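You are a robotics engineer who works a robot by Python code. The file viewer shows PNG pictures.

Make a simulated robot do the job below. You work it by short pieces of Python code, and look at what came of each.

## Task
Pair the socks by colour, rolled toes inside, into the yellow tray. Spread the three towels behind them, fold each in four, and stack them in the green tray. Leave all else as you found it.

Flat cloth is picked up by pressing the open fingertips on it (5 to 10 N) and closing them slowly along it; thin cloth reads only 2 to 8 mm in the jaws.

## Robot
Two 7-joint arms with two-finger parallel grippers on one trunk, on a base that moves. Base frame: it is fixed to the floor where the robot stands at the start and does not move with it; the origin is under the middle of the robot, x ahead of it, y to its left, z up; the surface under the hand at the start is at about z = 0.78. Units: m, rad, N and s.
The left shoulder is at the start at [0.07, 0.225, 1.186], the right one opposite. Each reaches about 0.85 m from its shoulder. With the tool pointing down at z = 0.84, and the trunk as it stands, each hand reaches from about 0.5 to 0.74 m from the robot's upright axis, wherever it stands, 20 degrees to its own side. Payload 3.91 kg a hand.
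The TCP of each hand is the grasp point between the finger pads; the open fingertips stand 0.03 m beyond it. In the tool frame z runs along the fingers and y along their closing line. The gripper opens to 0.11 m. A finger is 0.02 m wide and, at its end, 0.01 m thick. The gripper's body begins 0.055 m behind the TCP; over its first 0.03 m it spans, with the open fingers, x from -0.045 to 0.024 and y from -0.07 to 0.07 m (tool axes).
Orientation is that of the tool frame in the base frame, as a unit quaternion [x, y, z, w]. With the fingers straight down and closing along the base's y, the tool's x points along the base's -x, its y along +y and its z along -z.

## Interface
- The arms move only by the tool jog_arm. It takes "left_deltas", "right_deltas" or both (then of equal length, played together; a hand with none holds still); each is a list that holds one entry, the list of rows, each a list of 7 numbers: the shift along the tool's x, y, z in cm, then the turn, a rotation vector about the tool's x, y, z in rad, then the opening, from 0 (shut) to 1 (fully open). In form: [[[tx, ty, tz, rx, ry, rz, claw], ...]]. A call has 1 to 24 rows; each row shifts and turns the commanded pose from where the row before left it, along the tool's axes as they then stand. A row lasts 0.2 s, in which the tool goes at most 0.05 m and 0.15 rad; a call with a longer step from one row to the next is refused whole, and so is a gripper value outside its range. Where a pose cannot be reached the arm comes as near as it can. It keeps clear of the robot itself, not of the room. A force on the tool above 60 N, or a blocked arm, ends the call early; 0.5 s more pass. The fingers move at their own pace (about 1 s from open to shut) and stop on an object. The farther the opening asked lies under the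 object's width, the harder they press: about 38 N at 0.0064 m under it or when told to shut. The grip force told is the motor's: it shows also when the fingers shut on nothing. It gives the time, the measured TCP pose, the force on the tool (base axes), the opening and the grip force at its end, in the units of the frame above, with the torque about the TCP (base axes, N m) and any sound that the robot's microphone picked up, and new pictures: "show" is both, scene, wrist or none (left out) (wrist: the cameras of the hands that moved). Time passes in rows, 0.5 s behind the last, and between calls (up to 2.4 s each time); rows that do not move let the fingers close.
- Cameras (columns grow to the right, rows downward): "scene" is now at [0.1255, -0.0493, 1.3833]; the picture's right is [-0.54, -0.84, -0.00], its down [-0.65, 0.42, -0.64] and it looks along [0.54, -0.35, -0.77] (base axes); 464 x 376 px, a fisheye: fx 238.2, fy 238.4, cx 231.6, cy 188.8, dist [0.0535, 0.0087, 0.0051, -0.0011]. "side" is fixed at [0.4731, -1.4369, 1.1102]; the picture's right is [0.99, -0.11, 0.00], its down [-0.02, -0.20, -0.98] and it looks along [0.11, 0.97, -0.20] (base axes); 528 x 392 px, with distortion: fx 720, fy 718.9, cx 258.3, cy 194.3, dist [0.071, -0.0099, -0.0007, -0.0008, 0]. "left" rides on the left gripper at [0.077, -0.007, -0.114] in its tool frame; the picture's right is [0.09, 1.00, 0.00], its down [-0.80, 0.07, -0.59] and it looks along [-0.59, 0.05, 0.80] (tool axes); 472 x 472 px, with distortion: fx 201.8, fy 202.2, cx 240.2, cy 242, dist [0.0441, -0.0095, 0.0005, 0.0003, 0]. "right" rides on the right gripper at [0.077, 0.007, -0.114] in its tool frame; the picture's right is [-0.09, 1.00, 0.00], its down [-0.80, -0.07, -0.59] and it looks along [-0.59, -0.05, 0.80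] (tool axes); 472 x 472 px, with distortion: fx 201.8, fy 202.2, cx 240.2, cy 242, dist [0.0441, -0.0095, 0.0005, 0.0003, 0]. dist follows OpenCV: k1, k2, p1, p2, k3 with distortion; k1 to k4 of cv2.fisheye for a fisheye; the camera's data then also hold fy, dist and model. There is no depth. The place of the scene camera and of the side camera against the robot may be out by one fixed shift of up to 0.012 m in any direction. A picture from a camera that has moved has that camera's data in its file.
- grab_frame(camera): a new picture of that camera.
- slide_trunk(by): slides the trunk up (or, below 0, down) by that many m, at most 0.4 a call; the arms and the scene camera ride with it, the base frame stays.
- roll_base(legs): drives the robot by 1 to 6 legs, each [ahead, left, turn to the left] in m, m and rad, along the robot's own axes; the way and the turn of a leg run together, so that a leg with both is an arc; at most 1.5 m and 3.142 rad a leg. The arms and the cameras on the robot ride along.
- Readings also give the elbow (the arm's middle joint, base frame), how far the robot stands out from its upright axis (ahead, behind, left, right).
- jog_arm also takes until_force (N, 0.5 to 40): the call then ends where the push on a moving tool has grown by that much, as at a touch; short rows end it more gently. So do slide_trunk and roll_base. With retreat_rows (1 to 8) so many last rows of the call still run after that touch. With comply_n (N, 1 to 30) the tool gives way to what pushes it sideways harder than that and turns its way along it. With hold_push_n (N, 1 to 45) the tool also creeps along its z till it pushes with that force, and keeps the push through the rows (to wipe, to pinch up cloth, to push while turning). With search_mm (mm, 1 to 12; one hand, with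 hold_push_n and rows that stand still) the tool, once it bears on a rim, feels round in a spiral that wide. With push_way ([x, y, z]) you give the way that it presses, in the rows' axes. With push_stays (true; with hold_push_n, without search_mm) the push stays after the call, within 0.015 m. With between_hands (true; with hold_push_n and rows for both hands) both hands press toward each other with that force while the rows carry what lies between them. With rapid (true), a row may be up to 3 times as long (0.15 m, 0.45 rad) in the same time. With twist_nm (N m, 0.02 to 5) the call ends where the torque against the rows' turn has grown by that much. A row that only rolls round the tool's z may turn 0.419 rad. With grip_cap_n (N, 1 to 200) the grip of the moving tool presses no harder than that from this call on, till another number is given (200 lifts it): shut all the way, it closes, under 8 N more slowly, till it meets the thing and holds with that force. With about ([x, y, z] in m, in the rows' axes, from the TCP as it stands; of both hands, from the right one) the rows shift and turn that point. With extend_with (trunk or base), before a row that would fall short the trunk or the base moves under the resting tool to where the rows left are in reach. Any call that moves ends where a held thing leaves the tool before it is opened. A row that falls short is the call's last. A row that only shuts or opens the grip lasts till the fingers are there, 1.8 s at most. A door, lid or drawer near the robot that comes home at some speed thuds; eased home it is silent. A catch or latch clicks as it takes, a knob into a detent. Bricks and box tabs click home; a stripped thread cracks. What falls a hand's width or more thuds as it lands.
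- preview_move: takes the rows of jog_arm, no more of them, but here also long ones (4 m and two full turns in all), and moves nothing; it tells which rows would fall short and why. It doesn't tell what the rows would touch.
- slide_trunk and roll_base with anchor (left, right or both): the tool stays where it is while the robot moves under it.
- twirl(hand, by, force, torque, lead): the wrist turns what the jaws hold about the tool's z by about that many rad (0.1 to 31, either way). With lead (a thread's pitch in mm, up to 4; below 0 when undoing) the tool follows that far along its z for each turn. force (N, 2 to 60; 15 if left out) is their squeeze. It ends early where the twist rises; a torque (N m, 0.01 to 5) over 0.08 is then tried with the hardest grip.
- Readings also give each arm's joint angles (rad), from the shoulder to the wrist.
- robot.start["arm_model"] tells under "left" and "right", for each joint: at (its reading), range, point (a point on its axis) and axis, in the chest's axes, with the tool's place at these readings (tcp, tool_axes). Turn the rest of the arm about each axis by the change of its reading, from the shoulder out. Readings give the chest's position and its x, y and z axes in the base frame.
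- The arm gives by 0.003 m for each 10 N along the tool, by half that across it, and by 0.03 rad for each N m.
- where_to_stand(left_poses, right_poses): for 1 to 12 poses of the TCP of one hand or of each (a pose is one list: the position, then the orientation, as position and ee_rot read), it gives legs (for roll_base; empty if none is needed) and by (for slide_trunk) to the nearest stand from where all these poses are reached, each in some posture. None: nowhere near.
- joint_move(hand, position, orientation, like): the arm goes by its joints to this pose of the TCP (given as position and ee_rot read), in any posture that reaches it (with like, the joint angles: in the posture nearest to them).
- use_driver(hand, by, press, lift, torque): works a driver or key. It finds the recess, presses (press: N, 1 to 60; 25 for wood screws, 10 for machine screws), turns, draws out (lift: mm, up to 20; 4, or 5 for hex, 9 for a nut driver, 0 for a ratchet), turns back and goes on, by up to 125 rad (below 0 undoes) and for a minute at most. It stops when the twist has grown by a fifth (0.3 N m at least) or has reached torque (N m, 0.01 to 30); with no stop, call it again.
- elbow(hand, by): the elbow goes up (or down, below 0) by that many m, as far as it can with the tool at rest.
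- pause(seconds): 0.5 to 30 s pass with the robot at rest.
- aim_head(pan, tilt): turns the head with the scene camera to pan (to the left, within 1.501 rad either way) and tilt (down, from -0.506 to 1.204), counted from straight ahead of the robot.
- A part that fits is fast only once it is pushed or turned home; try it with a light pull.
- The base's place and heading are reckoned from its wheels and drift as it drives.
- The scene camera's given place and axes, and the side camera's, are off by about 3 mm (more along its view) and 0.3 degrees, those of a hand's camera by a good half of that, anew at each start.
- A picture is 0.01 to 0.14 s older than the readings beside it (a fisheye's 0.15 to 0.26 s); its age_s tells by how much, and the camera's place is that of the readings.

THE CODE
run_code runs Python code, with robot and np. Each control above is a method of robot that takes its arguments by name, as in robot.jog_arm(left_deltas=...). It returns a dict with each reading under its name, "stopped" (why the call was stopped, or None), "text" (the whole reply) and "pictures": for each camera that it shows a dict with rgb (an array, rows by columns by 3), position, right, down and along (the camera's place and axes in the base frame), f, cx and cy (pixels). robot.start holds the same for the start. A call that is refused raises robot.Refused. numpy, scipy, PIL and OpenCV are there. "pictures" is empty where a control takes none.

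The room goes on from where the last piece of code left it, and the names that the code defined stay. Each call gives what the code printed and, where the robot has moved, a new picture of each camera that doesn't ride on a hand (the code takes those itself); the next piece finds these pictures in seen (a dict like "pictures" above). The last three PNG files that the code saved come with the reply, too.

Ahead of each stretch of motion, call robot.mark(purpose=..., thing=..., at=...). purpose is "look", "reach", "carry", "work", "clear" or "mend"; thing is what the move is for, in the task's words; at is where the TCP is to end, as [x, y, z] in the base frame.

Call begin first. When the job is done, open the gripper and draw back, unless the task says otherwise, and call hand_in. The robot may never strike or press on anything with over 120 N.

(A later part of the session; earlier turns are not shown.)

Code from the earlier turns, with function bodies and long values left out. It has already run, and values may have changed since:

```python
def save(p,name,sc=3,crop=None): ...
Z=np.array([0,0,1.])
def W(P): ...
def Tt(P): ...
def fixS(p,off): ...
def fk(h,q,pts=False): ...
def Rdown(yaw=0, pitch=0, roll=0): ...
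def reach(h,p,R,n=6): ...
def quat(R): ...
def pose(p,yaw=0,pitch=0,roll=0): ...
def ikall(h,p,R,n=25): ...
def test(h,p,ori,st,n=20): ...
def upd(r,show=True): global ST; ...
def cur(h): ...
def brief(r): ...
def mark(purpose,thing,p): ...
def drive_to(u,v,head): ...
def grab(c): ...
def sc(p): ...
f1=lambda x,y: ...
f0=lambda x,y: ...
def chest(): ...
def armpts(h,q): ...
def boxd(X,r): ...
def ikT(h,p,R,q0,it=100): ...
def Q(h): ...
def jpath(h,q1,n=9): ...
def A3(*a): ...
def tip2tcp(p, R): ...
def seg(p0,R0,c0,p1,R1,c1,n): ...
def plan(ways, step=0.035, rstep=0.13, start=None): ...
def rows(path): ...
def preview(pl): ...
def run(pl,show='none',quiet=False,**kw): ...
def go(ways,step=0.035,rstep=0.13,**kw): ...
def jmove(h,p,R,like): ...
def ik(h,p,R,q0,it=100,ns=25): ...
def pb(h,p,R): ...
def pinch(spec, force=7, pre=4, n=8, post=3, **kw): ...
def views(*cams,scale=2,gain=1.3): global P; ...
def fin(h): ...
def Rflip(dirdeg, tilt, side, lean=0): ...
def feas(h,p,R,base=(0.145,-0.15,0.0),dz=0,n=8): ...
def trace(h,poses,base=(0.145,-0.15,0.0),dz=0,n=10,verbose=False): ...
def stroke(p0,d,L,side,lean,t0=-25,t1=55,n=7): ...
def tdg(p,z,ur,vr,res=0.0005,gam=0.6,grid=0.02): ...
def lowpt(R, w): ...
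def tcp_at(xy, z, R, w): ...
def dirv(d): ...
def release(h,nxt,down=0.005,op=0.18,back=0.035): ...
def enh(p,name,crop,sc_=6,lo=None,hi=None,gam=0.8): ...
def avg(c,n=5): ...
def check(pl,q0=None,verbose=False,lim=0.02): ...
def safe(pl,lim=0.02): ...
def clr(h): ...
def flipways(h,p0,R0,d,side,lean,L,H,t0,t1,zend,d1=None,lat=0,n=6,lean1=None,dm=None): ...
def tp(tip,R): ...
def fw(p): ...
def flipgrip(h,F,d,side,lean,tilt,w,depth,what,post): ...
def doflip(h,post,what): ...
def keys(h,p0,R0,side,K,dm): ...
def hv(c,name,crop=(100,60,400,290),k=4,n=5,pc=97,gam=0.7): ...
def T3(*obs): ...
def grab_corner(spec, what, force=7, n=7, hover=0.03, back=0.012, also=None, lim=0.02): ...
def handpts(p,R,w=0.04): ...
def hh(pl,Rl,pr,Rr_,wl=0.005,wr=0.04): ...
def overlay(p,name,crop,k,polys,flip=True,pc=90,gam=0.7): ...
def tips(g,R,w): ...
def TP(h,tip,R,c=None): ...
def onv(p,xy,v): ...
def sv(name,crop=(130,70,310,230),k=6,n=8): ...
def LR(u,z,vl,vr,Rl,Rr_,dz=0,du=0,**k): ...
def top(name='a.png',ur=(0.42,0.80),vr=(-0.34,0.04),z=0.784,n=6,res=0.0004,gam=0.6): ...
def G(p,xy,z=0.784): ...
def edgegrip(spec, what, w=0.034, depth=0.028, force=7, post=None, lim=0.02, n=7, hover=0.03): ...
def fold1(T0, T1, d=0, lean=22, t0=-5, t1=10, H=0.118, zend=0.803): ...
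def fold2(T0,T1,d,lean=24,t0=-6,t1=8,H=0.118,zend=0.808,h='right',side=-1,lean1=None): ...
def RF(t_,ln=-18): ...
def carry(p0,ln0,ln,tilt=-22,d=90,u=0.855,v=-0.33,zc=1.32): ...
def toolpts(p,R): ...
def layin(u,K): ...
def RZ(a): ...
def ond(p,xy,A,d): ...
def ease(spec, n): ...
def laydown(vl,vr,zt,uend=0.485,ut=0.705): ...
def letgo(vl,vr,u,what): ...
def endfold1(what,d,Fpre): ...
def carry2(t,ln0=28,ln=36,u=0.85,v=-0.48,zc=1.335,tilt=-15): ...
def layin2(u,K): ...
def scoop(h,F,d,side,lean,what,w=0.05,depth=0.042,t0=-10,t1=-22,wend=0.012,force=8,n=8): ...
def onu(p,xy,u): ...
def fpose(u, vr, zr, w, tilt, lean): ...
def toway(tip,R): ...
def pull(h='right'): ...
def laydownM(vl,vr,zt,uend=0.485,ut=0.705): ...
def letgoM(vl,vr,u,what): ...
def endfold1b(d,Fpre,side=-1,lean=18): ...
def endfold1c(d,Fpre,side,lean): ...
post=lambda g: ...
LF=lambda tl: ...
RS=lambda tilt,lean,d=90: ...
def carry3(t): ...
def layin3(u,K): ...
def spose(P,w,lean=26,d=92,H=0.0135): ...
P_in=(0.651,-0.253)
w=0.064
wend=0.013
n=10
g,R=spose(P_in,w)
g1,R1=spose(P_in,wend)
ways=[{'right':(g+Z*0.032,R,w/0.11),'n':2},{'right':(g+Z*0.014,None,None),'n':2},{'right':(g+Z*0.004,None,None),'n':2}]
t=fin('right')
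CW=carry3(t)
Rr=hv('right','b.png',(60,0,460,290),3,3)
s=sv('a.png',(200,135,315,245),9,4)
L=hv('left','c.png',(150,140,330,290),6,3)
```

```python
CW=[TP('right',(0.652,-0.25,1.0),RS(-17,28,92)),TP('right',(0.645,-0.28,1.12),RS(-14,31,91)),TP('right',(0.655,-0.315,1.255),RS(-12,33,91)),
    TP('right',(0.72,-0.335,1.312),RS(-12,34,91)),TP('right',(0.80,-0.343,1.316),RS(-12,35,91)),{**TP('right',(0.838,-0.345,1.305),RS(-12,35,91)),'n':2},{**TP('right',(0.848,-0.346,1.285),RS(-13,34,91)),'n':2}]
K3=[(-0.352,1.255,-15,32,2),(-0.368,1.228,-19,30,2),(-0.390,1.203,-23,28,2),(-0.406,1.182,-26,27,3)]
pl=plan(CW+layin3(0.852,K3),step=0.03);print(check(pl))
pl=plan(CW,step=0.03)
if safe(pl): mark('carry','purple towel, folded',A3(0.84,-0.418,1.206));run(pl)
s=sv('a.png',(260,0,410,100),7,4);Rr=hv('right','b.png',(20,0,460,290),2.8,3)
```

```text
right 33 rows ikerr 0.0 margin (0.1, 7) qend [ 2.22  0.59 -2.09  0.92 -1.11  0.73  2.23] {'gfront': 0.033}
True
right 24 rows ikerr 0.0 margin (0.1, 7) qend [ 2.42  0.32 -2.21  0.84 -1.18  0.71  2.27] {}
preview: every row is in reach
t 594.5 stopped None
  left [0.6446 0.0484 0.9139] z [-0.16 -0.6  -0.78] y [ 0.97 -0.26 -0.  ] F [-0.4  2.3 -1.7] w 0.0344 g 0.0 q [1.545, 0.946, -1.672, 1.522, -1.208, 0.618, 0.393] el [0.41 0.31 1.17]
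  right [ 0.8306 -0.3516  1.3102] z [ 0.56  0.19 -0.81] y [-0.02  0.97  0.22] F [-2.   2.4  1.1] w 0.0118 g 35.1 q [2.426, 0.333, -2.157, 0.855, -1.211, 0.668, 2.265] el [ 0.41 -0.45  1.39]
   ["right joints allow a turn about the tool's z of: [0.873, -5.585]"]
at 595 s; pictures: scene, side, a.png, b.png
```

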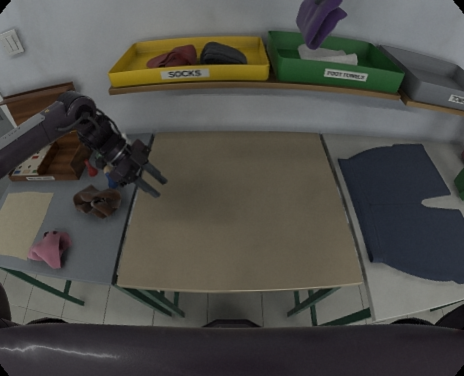

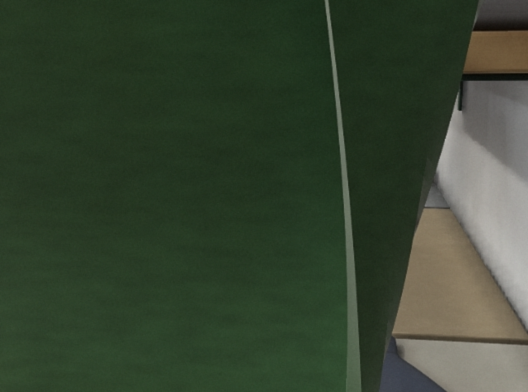

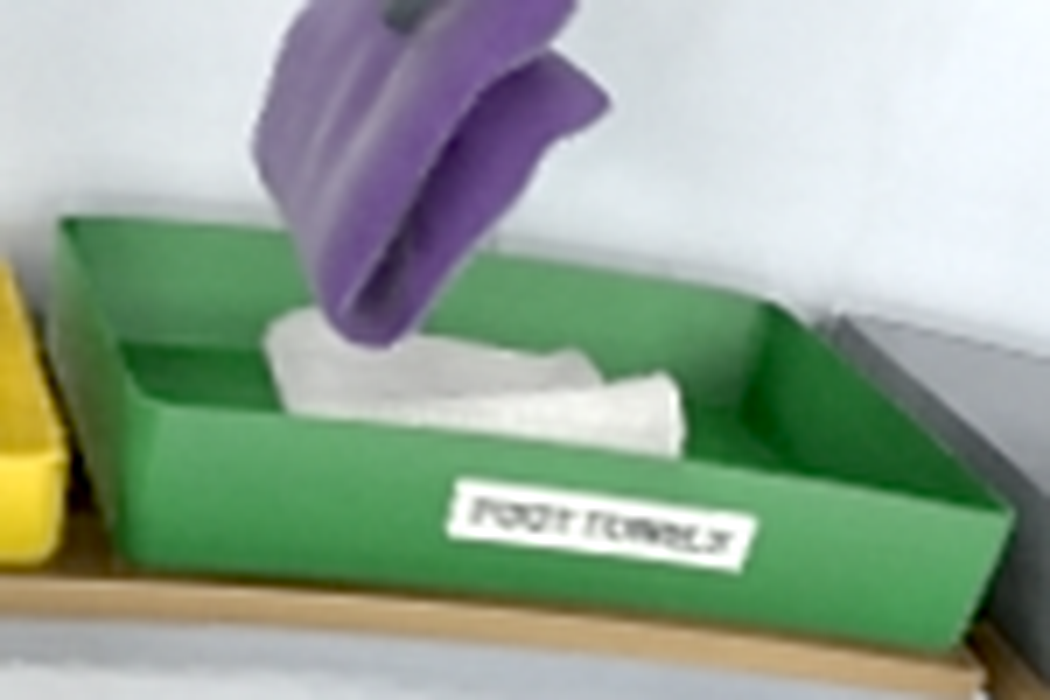

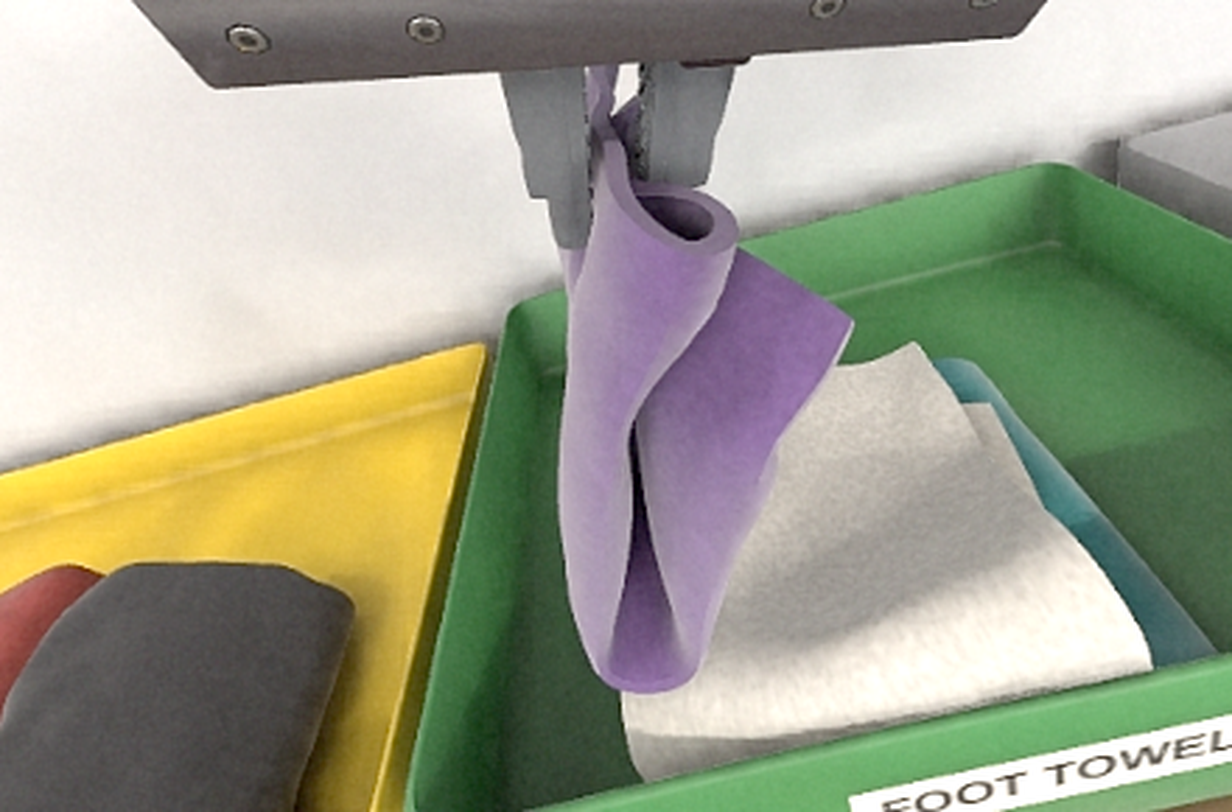

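```python
print(fin('right'))
print('near bottom',T3((s,(373,347)),(Rr,(645,692))),onu(s,(255,150),0.915))
print('white near left',T3((s,(285,408)),(Rr,(622,715))),'c1',T3((s,(575,350)),(Rr,(914,343))),'bulge',T3((s,(668,372)),(Rr,(1120,590))))
```

```text
[ 0.84740806 -0.34582476  1.2860082 ]
near bottom (array([ 0.7851, -0.3276,  1.1988]), array([0.0016, 0.0016])) [ 0.915  -0.3159  1.2261]
white near left (array([ 0.7998, -0.311 ,  1.1677]), array([0.0022, 0.0022])) c1 (array([ 0.8913, -0.4465,  1.1702]), array([0., 0.])) bulge (array([ 0.7825, -0.4304,  1.2037]), array([0.0015, 0.0015]))
at 595 s; pictures: none, as the robot has not moved
```

```python
K3=[(-0.355,1.256,-15,32,2),(-0.372,1.231,-19,30,2),(-0.394,1.207,-23,28,2),(-0.411,1.186,-26,27,3)]
pl=plan(layin3(0.853,K3),step=0.025)
if safe(pl): mark('carry','purple towel, folded',pl['right'][-1][0]);run(pl)
s=sv('a.png',(270,10,400,100),8,4);Rr=hv('right','b.png',(60,20,460,290),3,3)
```

```text
right 9 rows ikerr 0.0 margin (0.29, 5) qend [ 2.23  0.58 -2.11  0.89 -1.11  0.75  2.22] {'gfront': 0.036}
preview: every row is in reach
t 597.5 stopped None
  left [0.6446 0.048  0.914 ] z [-0.16 -0.6  -0.79] y [ 0.97 -0.26 -0.  ] F [ 0.3  2.  -1.7] w 0.0344 g 0.1 q [1.545, 0.948, -1.672, 1.522, -1.206, 0.618, 0.393] el [0.41 0.31 1.17]
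  right [ 0.8385 -0.4227  1.2098] z [ 0.46  0.39 -0.8 ] y [-0.    0.9   0.44] F [-1.6  3.1  0.8] w 0.0115 g 34.6 q [2.234, 0.597, -2.061, 0.915, -1.138, 0.716, 2.21] el [ 0.42 -0.53  1.33]
   ["right joints allow a turn about the tool's z of: [1.047, -5.585]"]
at 597 s; pictures: scene, side, a.png, b.png
```

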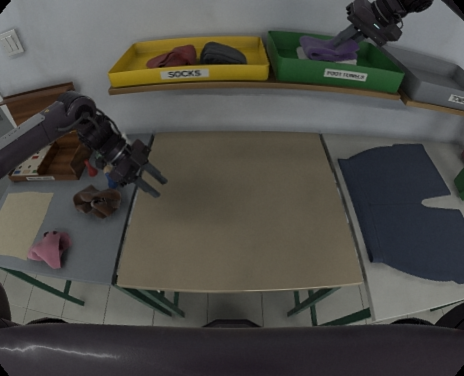

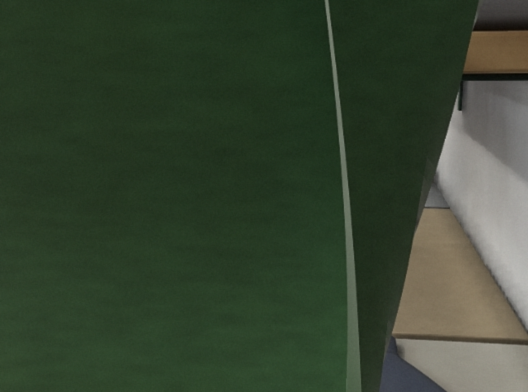

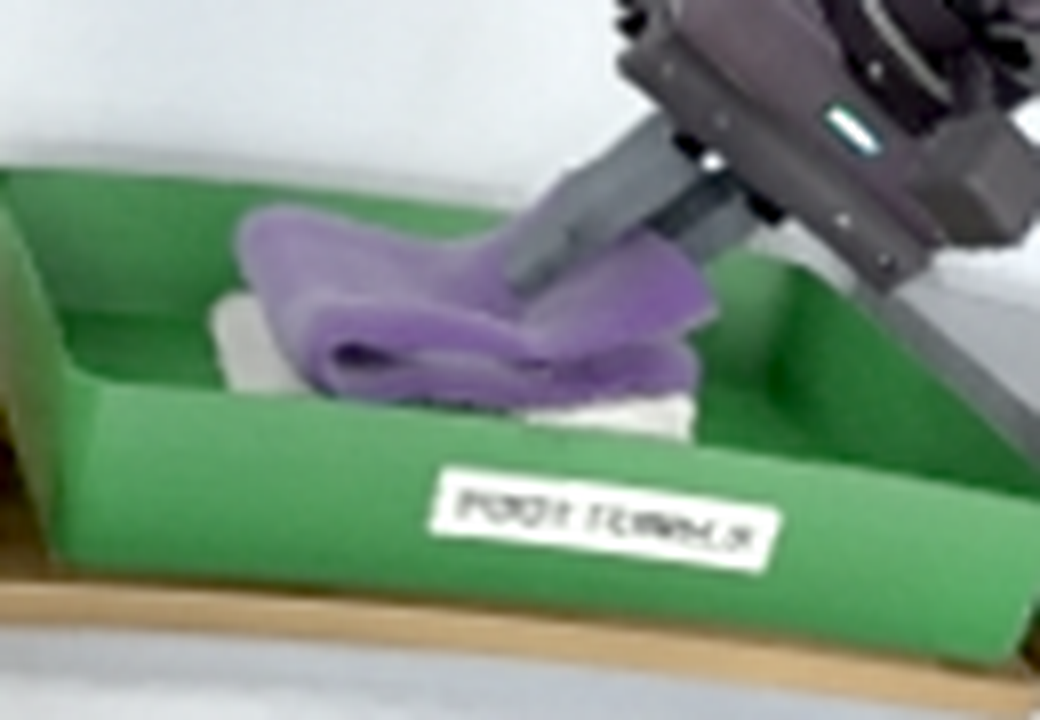

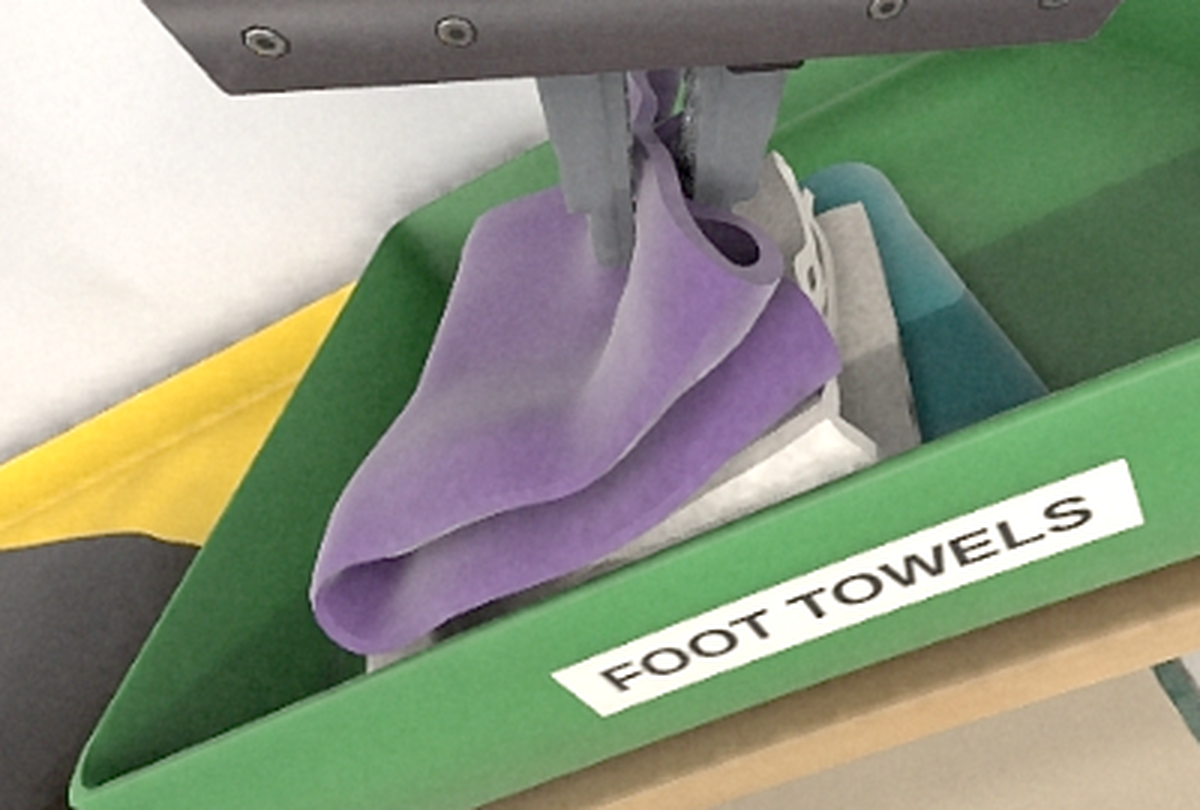

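```python
def ipose(P,w,tl,lean,d=90):
    R=RS(tl,lean,d);y=R[:,1]*(-np.sign(R[:,1]@dirv(d)));x=R[:,0]*(-np.sign(R[2,0]))
    return A3(*P)+y*w/2-x*0.01-0.03*R[:,2],R
g,R=cur('right');Pi=fin('right')+R[:,0]*(-np.sign(R[2,0]))*0.01-R[:,1]*(-np.sign(R[1,1]))*0.006;print(Pi)
ways=[]
for w_,tl,dz,dv,n_ in [(0.03,-19,-0.002,0,3),(0.056,-9,-0.002,-0.002,3),(0.056,-8,0.006,-0.018,2),(0.056,-8,0.03,-0.034,2)]:
    ga,Ra=ipose(Pi+A3(0,dv,dz),w_,tl,27+dz*100);ways.append({'right':(ga,Ra,w_/0.11),'n':n_})
ways.append({**TP('right',(0.835,-0.46,1.26),RS(-6,34),0.056/0.11),'n':2})
pl=plan(ways,step=0.028)
if safe(pl): mark('clear','purple towel, folded',pl['right'][-1][0]);run(pl)
s=sv('a.png',(270,10,400,100),8);Rr=hv('right','b.png',(150,40,420,260),4,pc=98,gam=0.8)
tdg(Rr,1.18,(0.75,0.97),(-0.54,-0.26),0.0003,0.6).save('c.png')
```

```text
[ 0.84322754 -0.40355472  1.18436668]
right 12 rows ikerr 0.0 margin (0.23, 5) qend [ 2.45  0.51 -2.26  0.92 -1.24  0.6   2.06] {'gfront': 0.037}
preview: every row is in reach
t 600.3 stopped None
  left [0.6445 0.0486 0.9139] z [-0.16 -0.6  -0.78] y [ 0.97 -0.26 -0.  ] F [-0.2  1.3 -1.3] w 0.0344 g 0.0 q [1.543, 0.944, -1.674, 1.518, -1.206, 0.618, 0.391] el [0.41 0.31 1.17]
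  right [ 0.8183 -0.4616  1.2848] z [ 0.56  0.09 -0.83] y [0.   0.99 0.1 ] F [-0.1  0.9 -0.6] w 0.0555 g 0.1 q [2.473, 0.499, -2.281, 0.944, -1.216, 0.62, 2.087] el [ 0.39 -0.5   1.39]
   ["right joints allow a turn about the tool's z of: [1.047, -5.236]"]
at 600 s; pictures: scene, side, a.png, b.png, c.png
```

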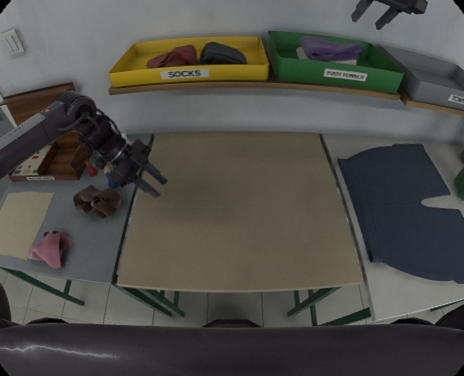

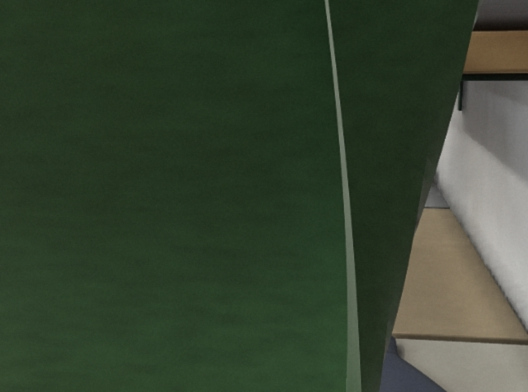

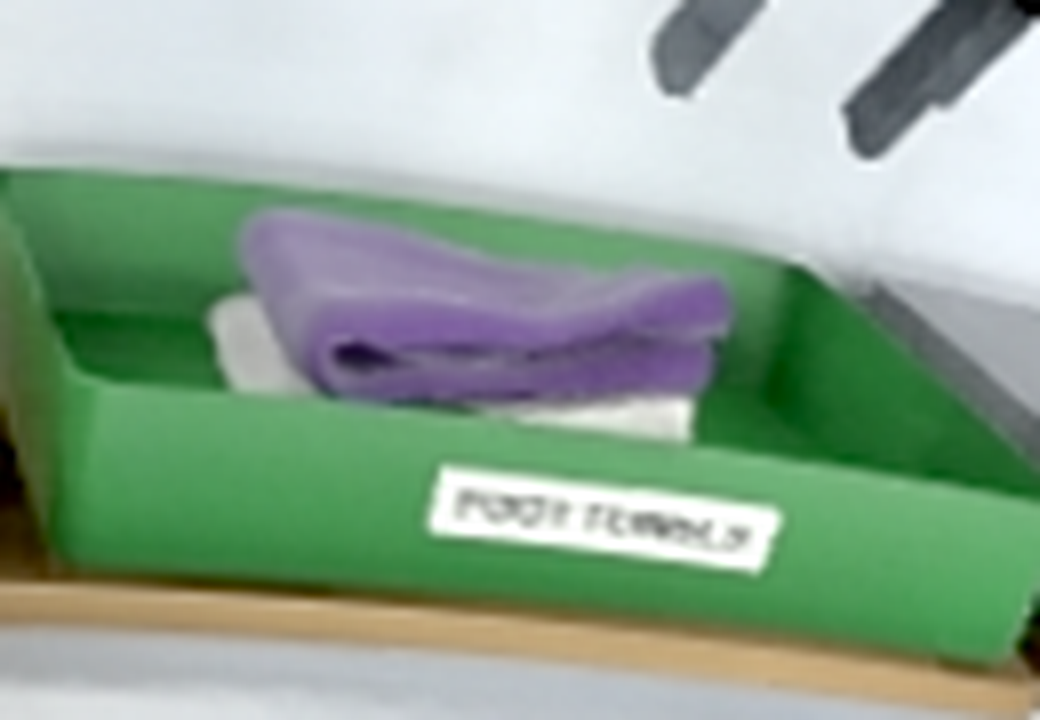

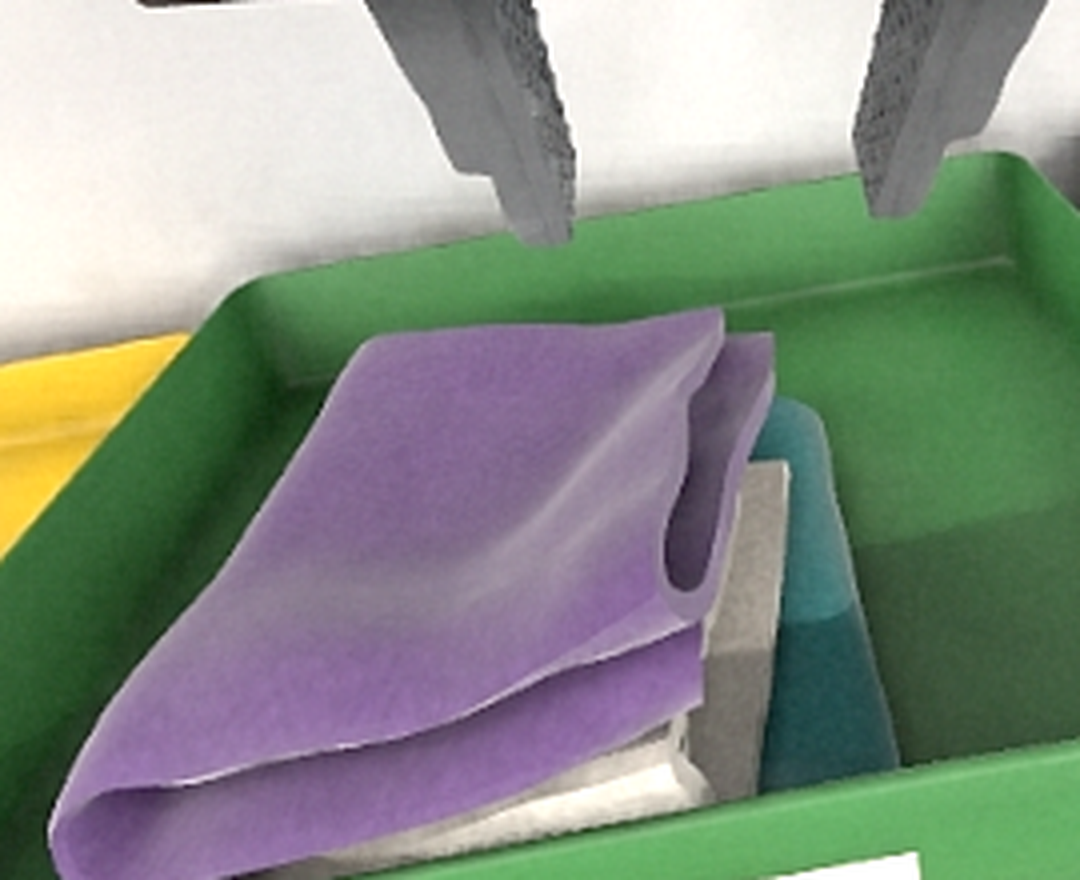

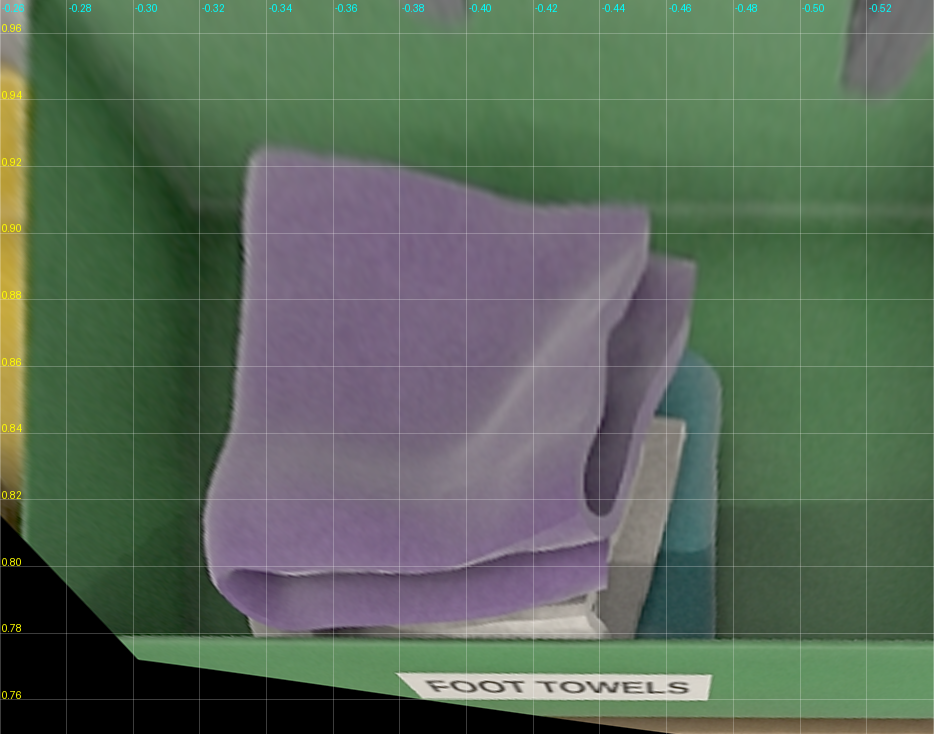

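```python
ways=[{**TP('right',(0.80,-0.515,1.245),Rdown(26,47),0.07/0.11),'n':4}]
pl=plan(ways,step=0.03)
if safe(pl): mark('clear','purple towel, folded',pl['right'][-1][0]);run(pl)
Rr=hv('right','b.png',(190,100,380,240),6,10,pc=98,gam=0.7)
```

```text
right 4 rows ikerr 0.0 margin (0.26, 5) qend [ 2.42  0.98 -2.    1.21 -1.16  0.48  1.52] {}
preview: every row is in reach
t 601.5 stopped None
  left [0.6444 0.0467 0.9144] z [-0.16 -0.6  -0.79] y [ 0.97 -0.26 -0.  ] F [-0.3  1.1  0.3] w 0.0344 g 0.0 q [1.543, 0.944, -1.674, 1.517, -1.206, 0.618, 0.391] el [0.41 0.31 1.18]
  right [ 0.7807 -0.5265  1.2653] z [ 0.66  0.32 -0.68] y [-0.44  0.9  -0.  ] F [-0.8  3.3  0.3] w 0.0698 g 0.1 q [2.532, 0.96, -2.168, 1.257, -1.068, 0.545, 1.599] el [ 0.33 -0.61  1.33]
   ["right joints allow a turn about the tool's z of: [1.571, -4.712]"]
at 601 s; pictures: scene, side, b.png
```

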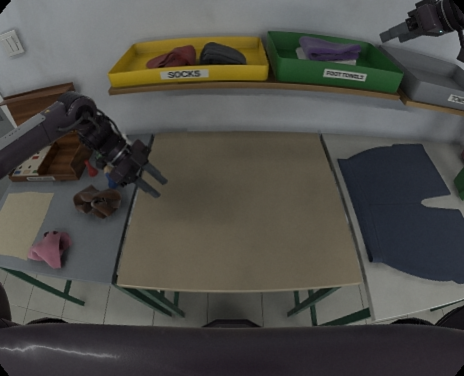

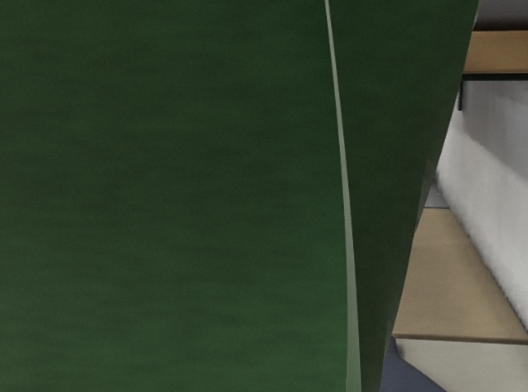

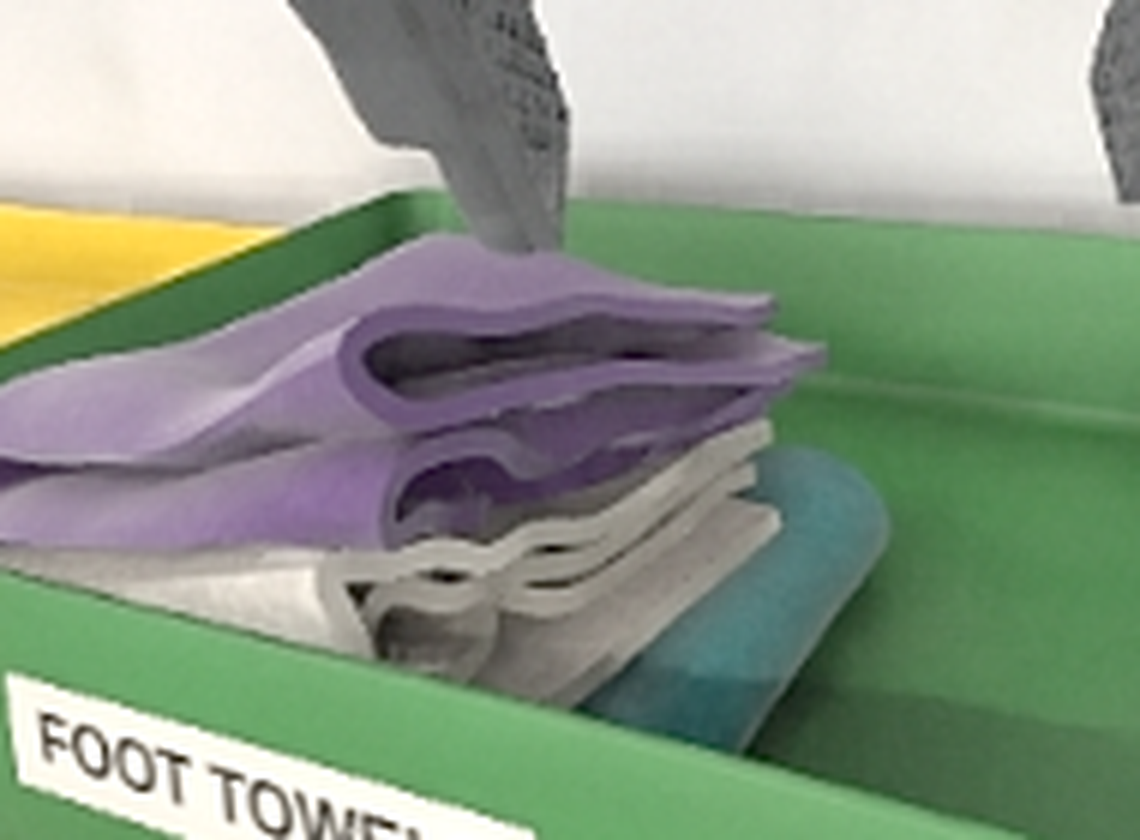

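```python
R6=hv('right','b.png',(235,140,325,195),13,30,pc=92,gam=0.6)
a=R6['rgb'][140:195,235:325][::-1,::-1].astype(float)
import cv2
gimg=a.mean(2);lo,hi=np.percentile(gimg,1),np.percentile(gimg,70)
save((np.clip((a-lo*0.6)/(hi-lo*0.6),0,1)**0.8*255).astype(np.uint8),'a.png',13)
s=avg('scene',30);a=s['rgb'][30:70,295:370];save((np.clip(a/np.percentile(a,97),0,1)**0.8*255).astype(np.uint8),'c.png',15)
```

```text
at 601 s; pictures: b.png, a.png, c.png
```

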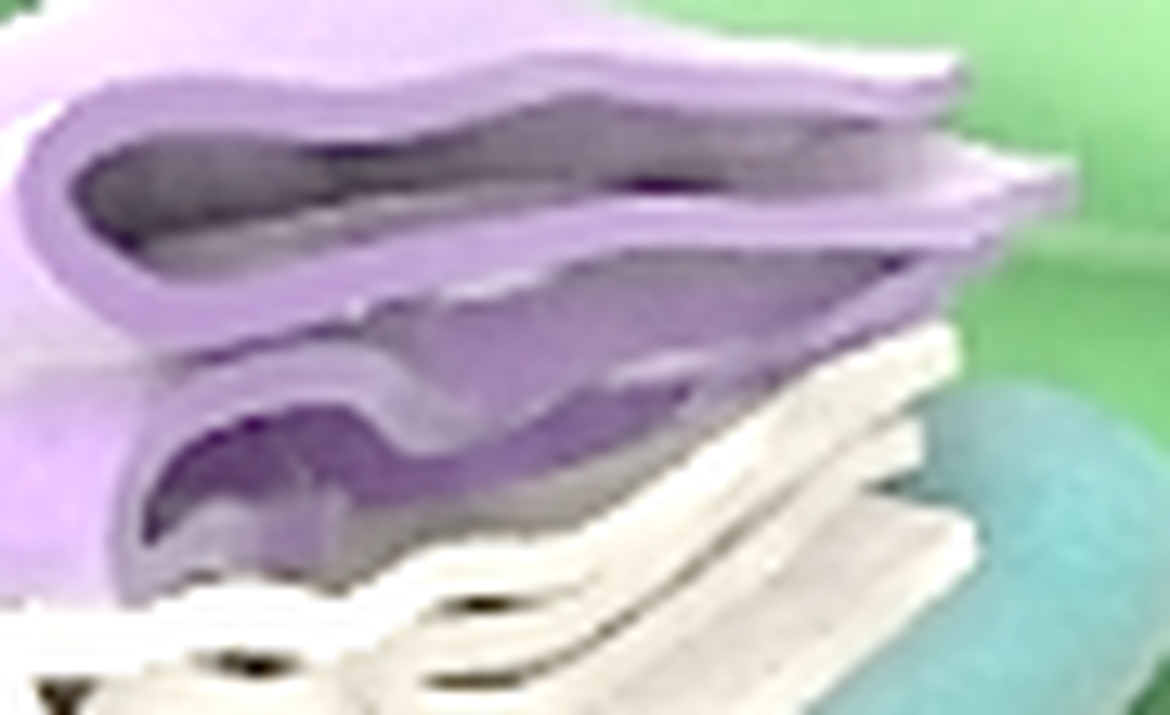

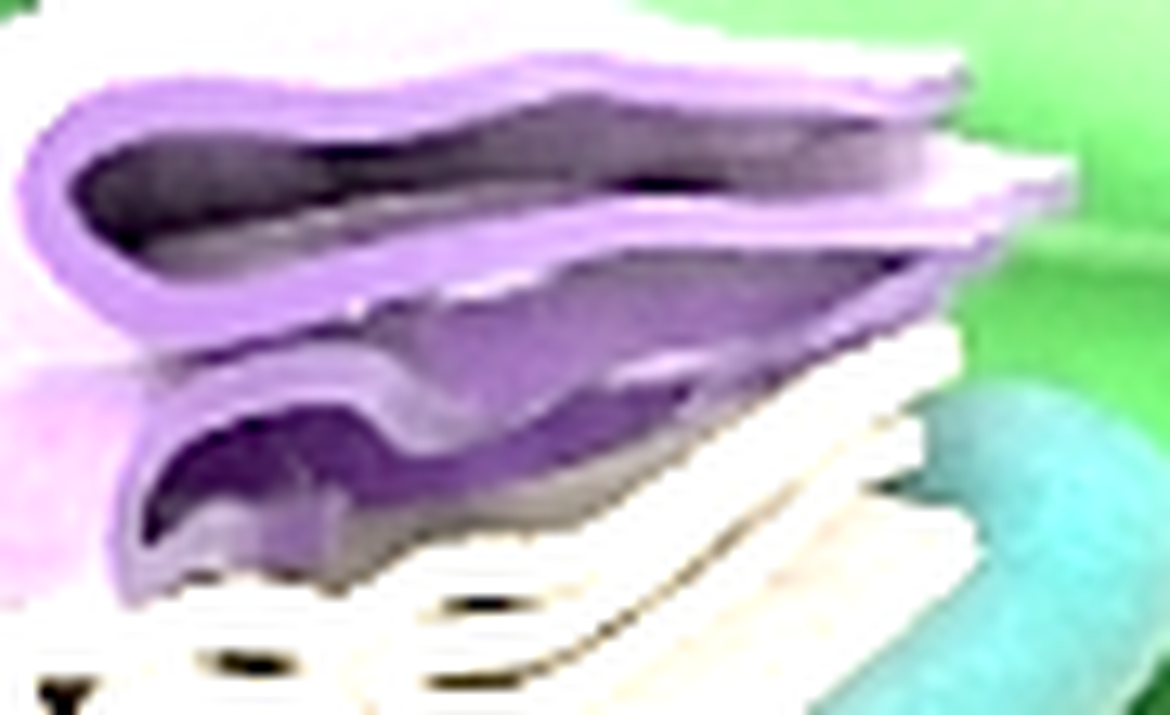

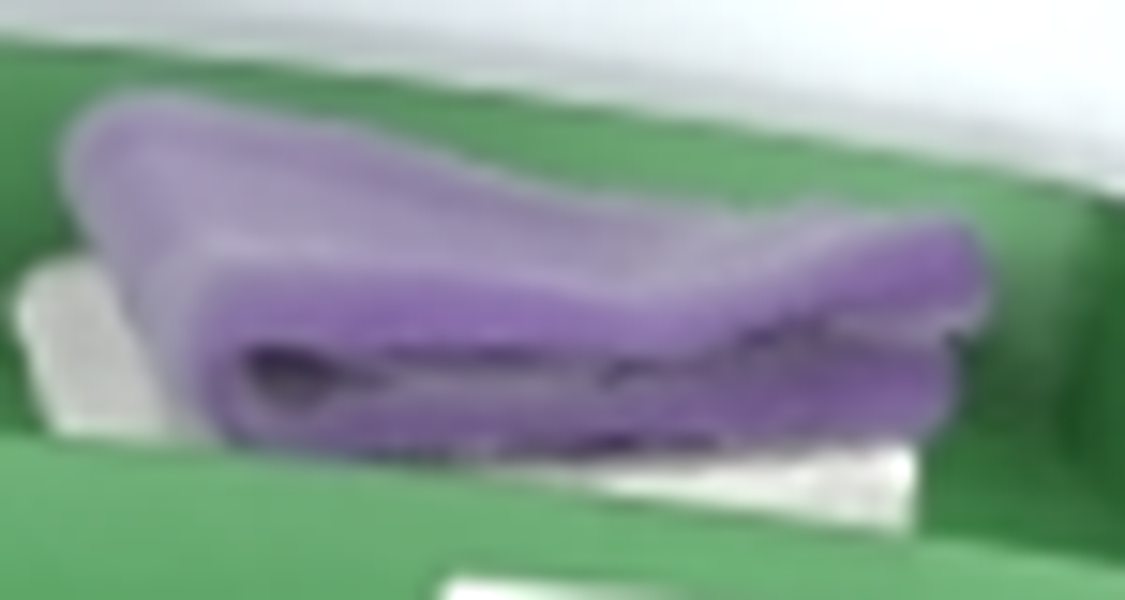

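```python
s['px']=lambda x,y:(295+x/15-0.5,30+y/15-0.5)
print('top loop',T3((s,(955,222)),(R6,(190,78))))
print('low loop bottom',T3((s,(925,440)),(R6,(135,600))))
for nm,xy in [('c1',(962,65)),('c2',(1072,170)),('c3',(990,245)),('c4',(945,300))]:
    print(nm,[onv(R6,xy,v).round(3) for v in(-0.445,-0.455,-0.465)])
print('fold near',onu(s,(200,380),0.785),'fold far',onu(s,(60,160),0.91))
s=sv('a.png',(100,20,290,100),6,12)
```

```text
top loop (array([ 0.801 , -0.4434,  1.2189]), array([0.0004, 0.0004]))
low loop bottom (array([ 0.7905, -0.4441,  1.1856]), array([0.0011, 0.0011]))
c1 [array([ 0.923, -0.445,  1.173]), array([ 0.903, -0.455,  1.181]), array([ 0.883, -0.465,  1.19 ])]
c2 [array([ 0.952, -0.445,  1.148]), array([ 0.93 , -0.455,  1.158]), array([ 0.908, -0.465,  1.168])]
c3 [array([ 0.927, -0.445,  1.149]), array([ 0.907, -0.455,  1.159]), array([ 0.887, -0.465,  1.169])]
c4 [array([ 0.914, -0.445,  1.148]), array([ 0.895, -0.455,  1.158]), array([ 0.876, -0.465,  1.168])]
fold near [ 0.785  -0.3229  1.184 ] fold far [ 0.91   -0.3312  1.1768]
at 601 s; pictures: a.png
```

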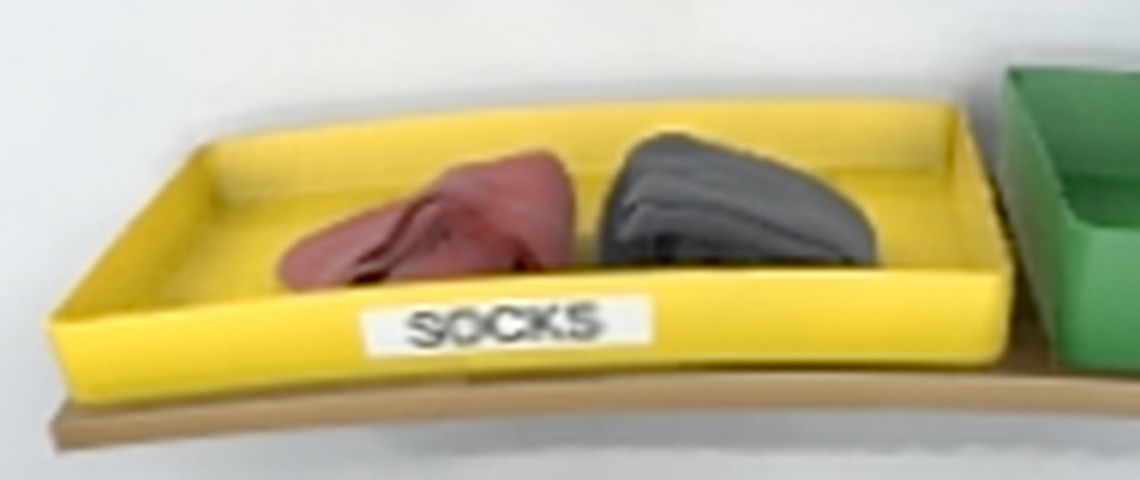

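```python
ways=ease({**TP('right',(0.62,-0.47,1.20),Rdown(18,46),1.0),**TP('left',(0.57,0.08,0.97),Rdown(-90,38),1.0)},8)
pl=plan(ways,step=0.045)
if safe(pl): mark('clear','towels and socks',pl['right'][-1][0]);run(pl)
s=sv('a.png',(0,0,464,330),2.6,10)
st=robot.start['pictures']['scene']['rgb'];save((np.clip(st/np.percentile(st,99),0,1)**0.7*255).astype(np.uint8),'b.png',2.4)
Rr=hv('right','c.png',(100,60,472,290),3,6,pc=98,gam=0.7)
```

```text
left 8 rows ikerr 0.0001 margin (0.29, 5) qend [ 1.86  1.37 -1.8   1.96 -1.18  0.61  0.73] {'shelf': 0.037}
right 8 rows ikerr 0.0012 margin (0.03, 1) qend [ 2.94  1.48 -2.13  2.1  -1.44  0.24  1.98] {}
preview: every row is in reach
t 603.6 stopped None
  left [0.5699 0.0995 0.9939] z [ 0.   -0.61 -0.79] y [ 1.  0. -0.] F [-0.4  3.  -0.7] w 0.11 g 0.0 q [1.609, 1.386, -1.501, 1.963, -1.251, 0.579, 0.714] el [0.29 0.37 1.18]
  right [ 0.5989 -0.4757  1.2214] z [ 0.69  0.23 -0.69] y [-0.31  0.95 -0.  ] F [ 0.1  1.  -0.3] w 0.1076 g 0.0 q [2.723, 1.482, -1.883, 2.103, -1.466, 0.241, 1.981] el [ 0.24 -0.67  1.22]
   ["left joints allow a turn about the tool's z of: [3.665, -2.269]", "right joints allow a turn about the tool's z of: [0.873, -4.887]"]
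at 604 s; pictures: scene, side, a.png, b.png, c.png
```

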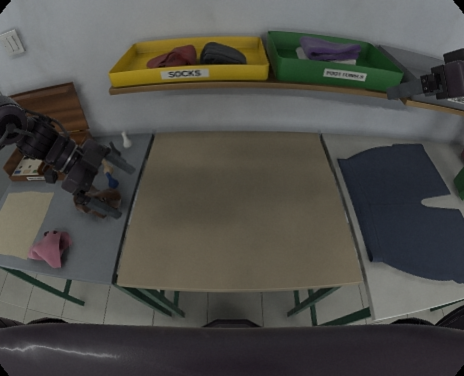

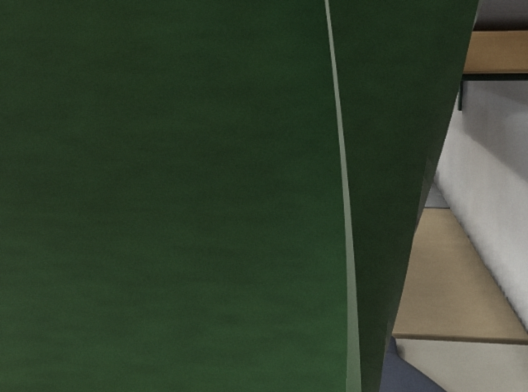

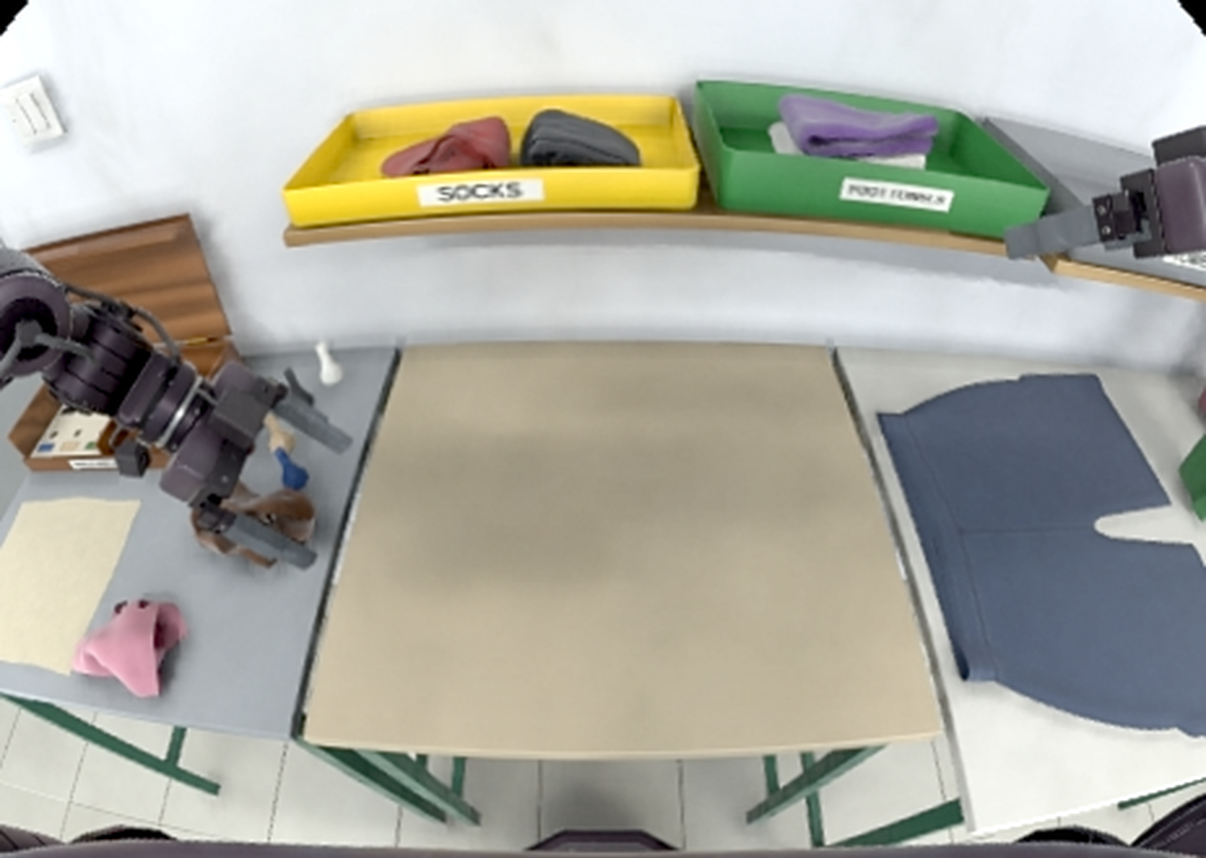

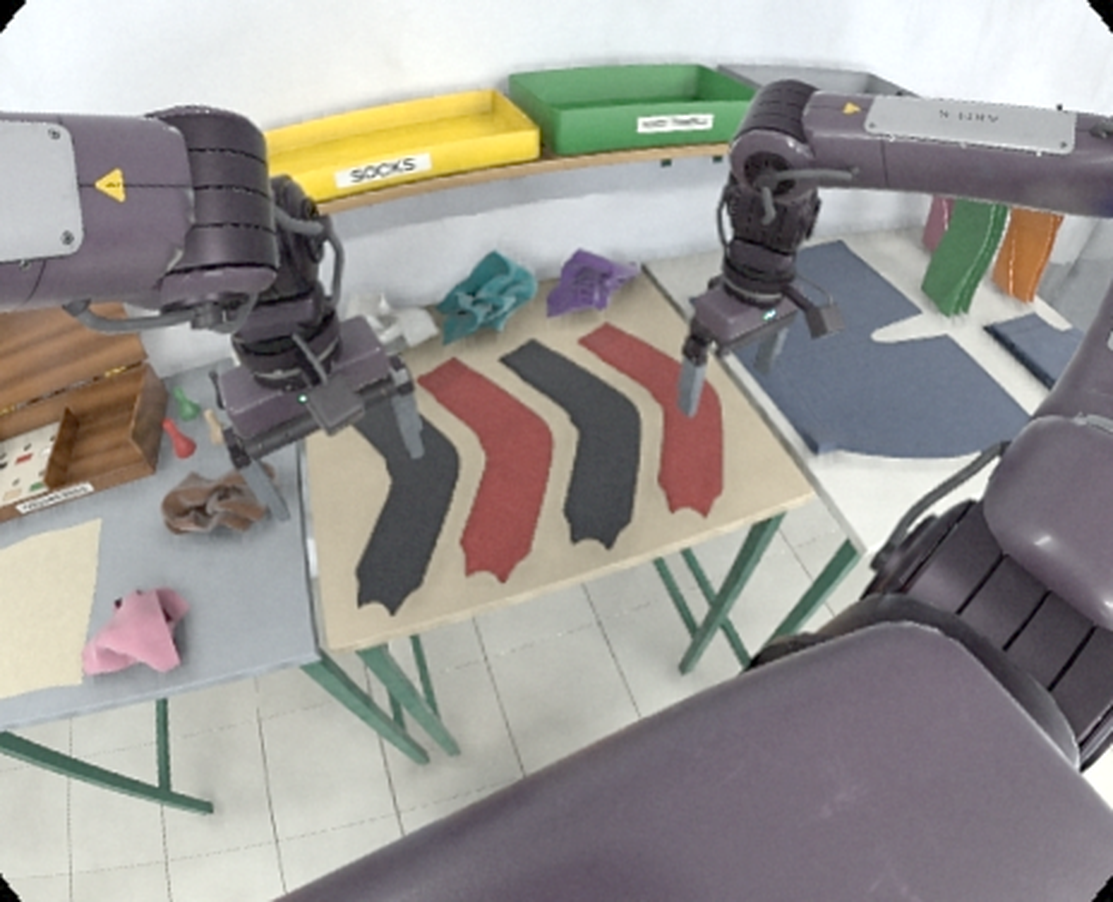

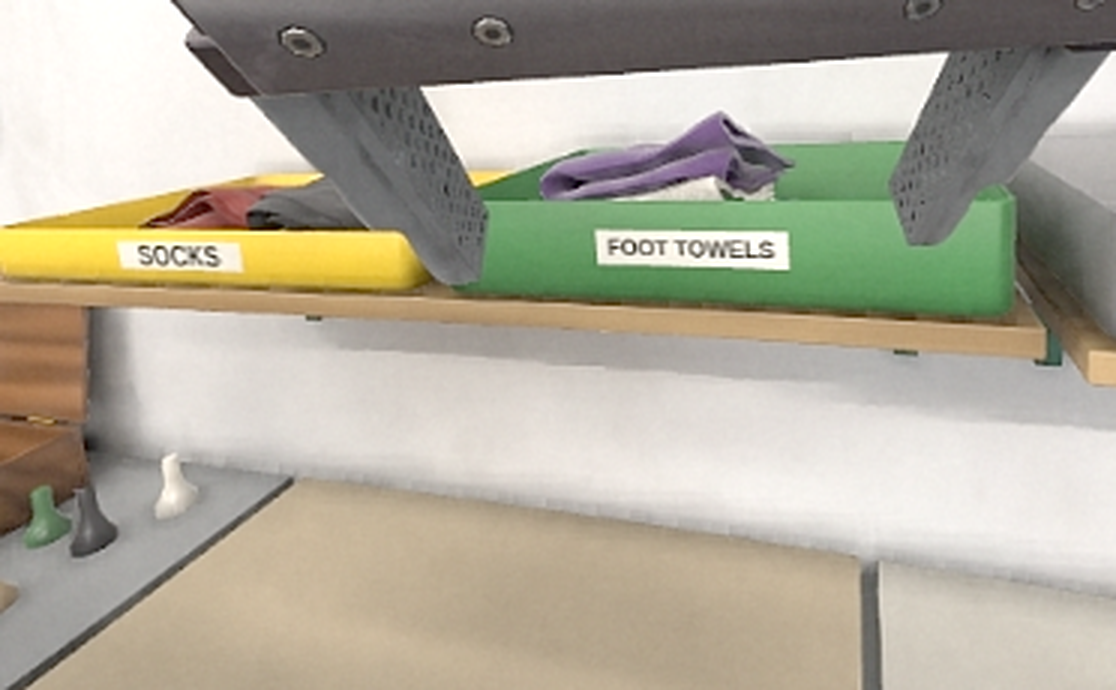

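Request:
hand_in()

```text
Handed in.
```

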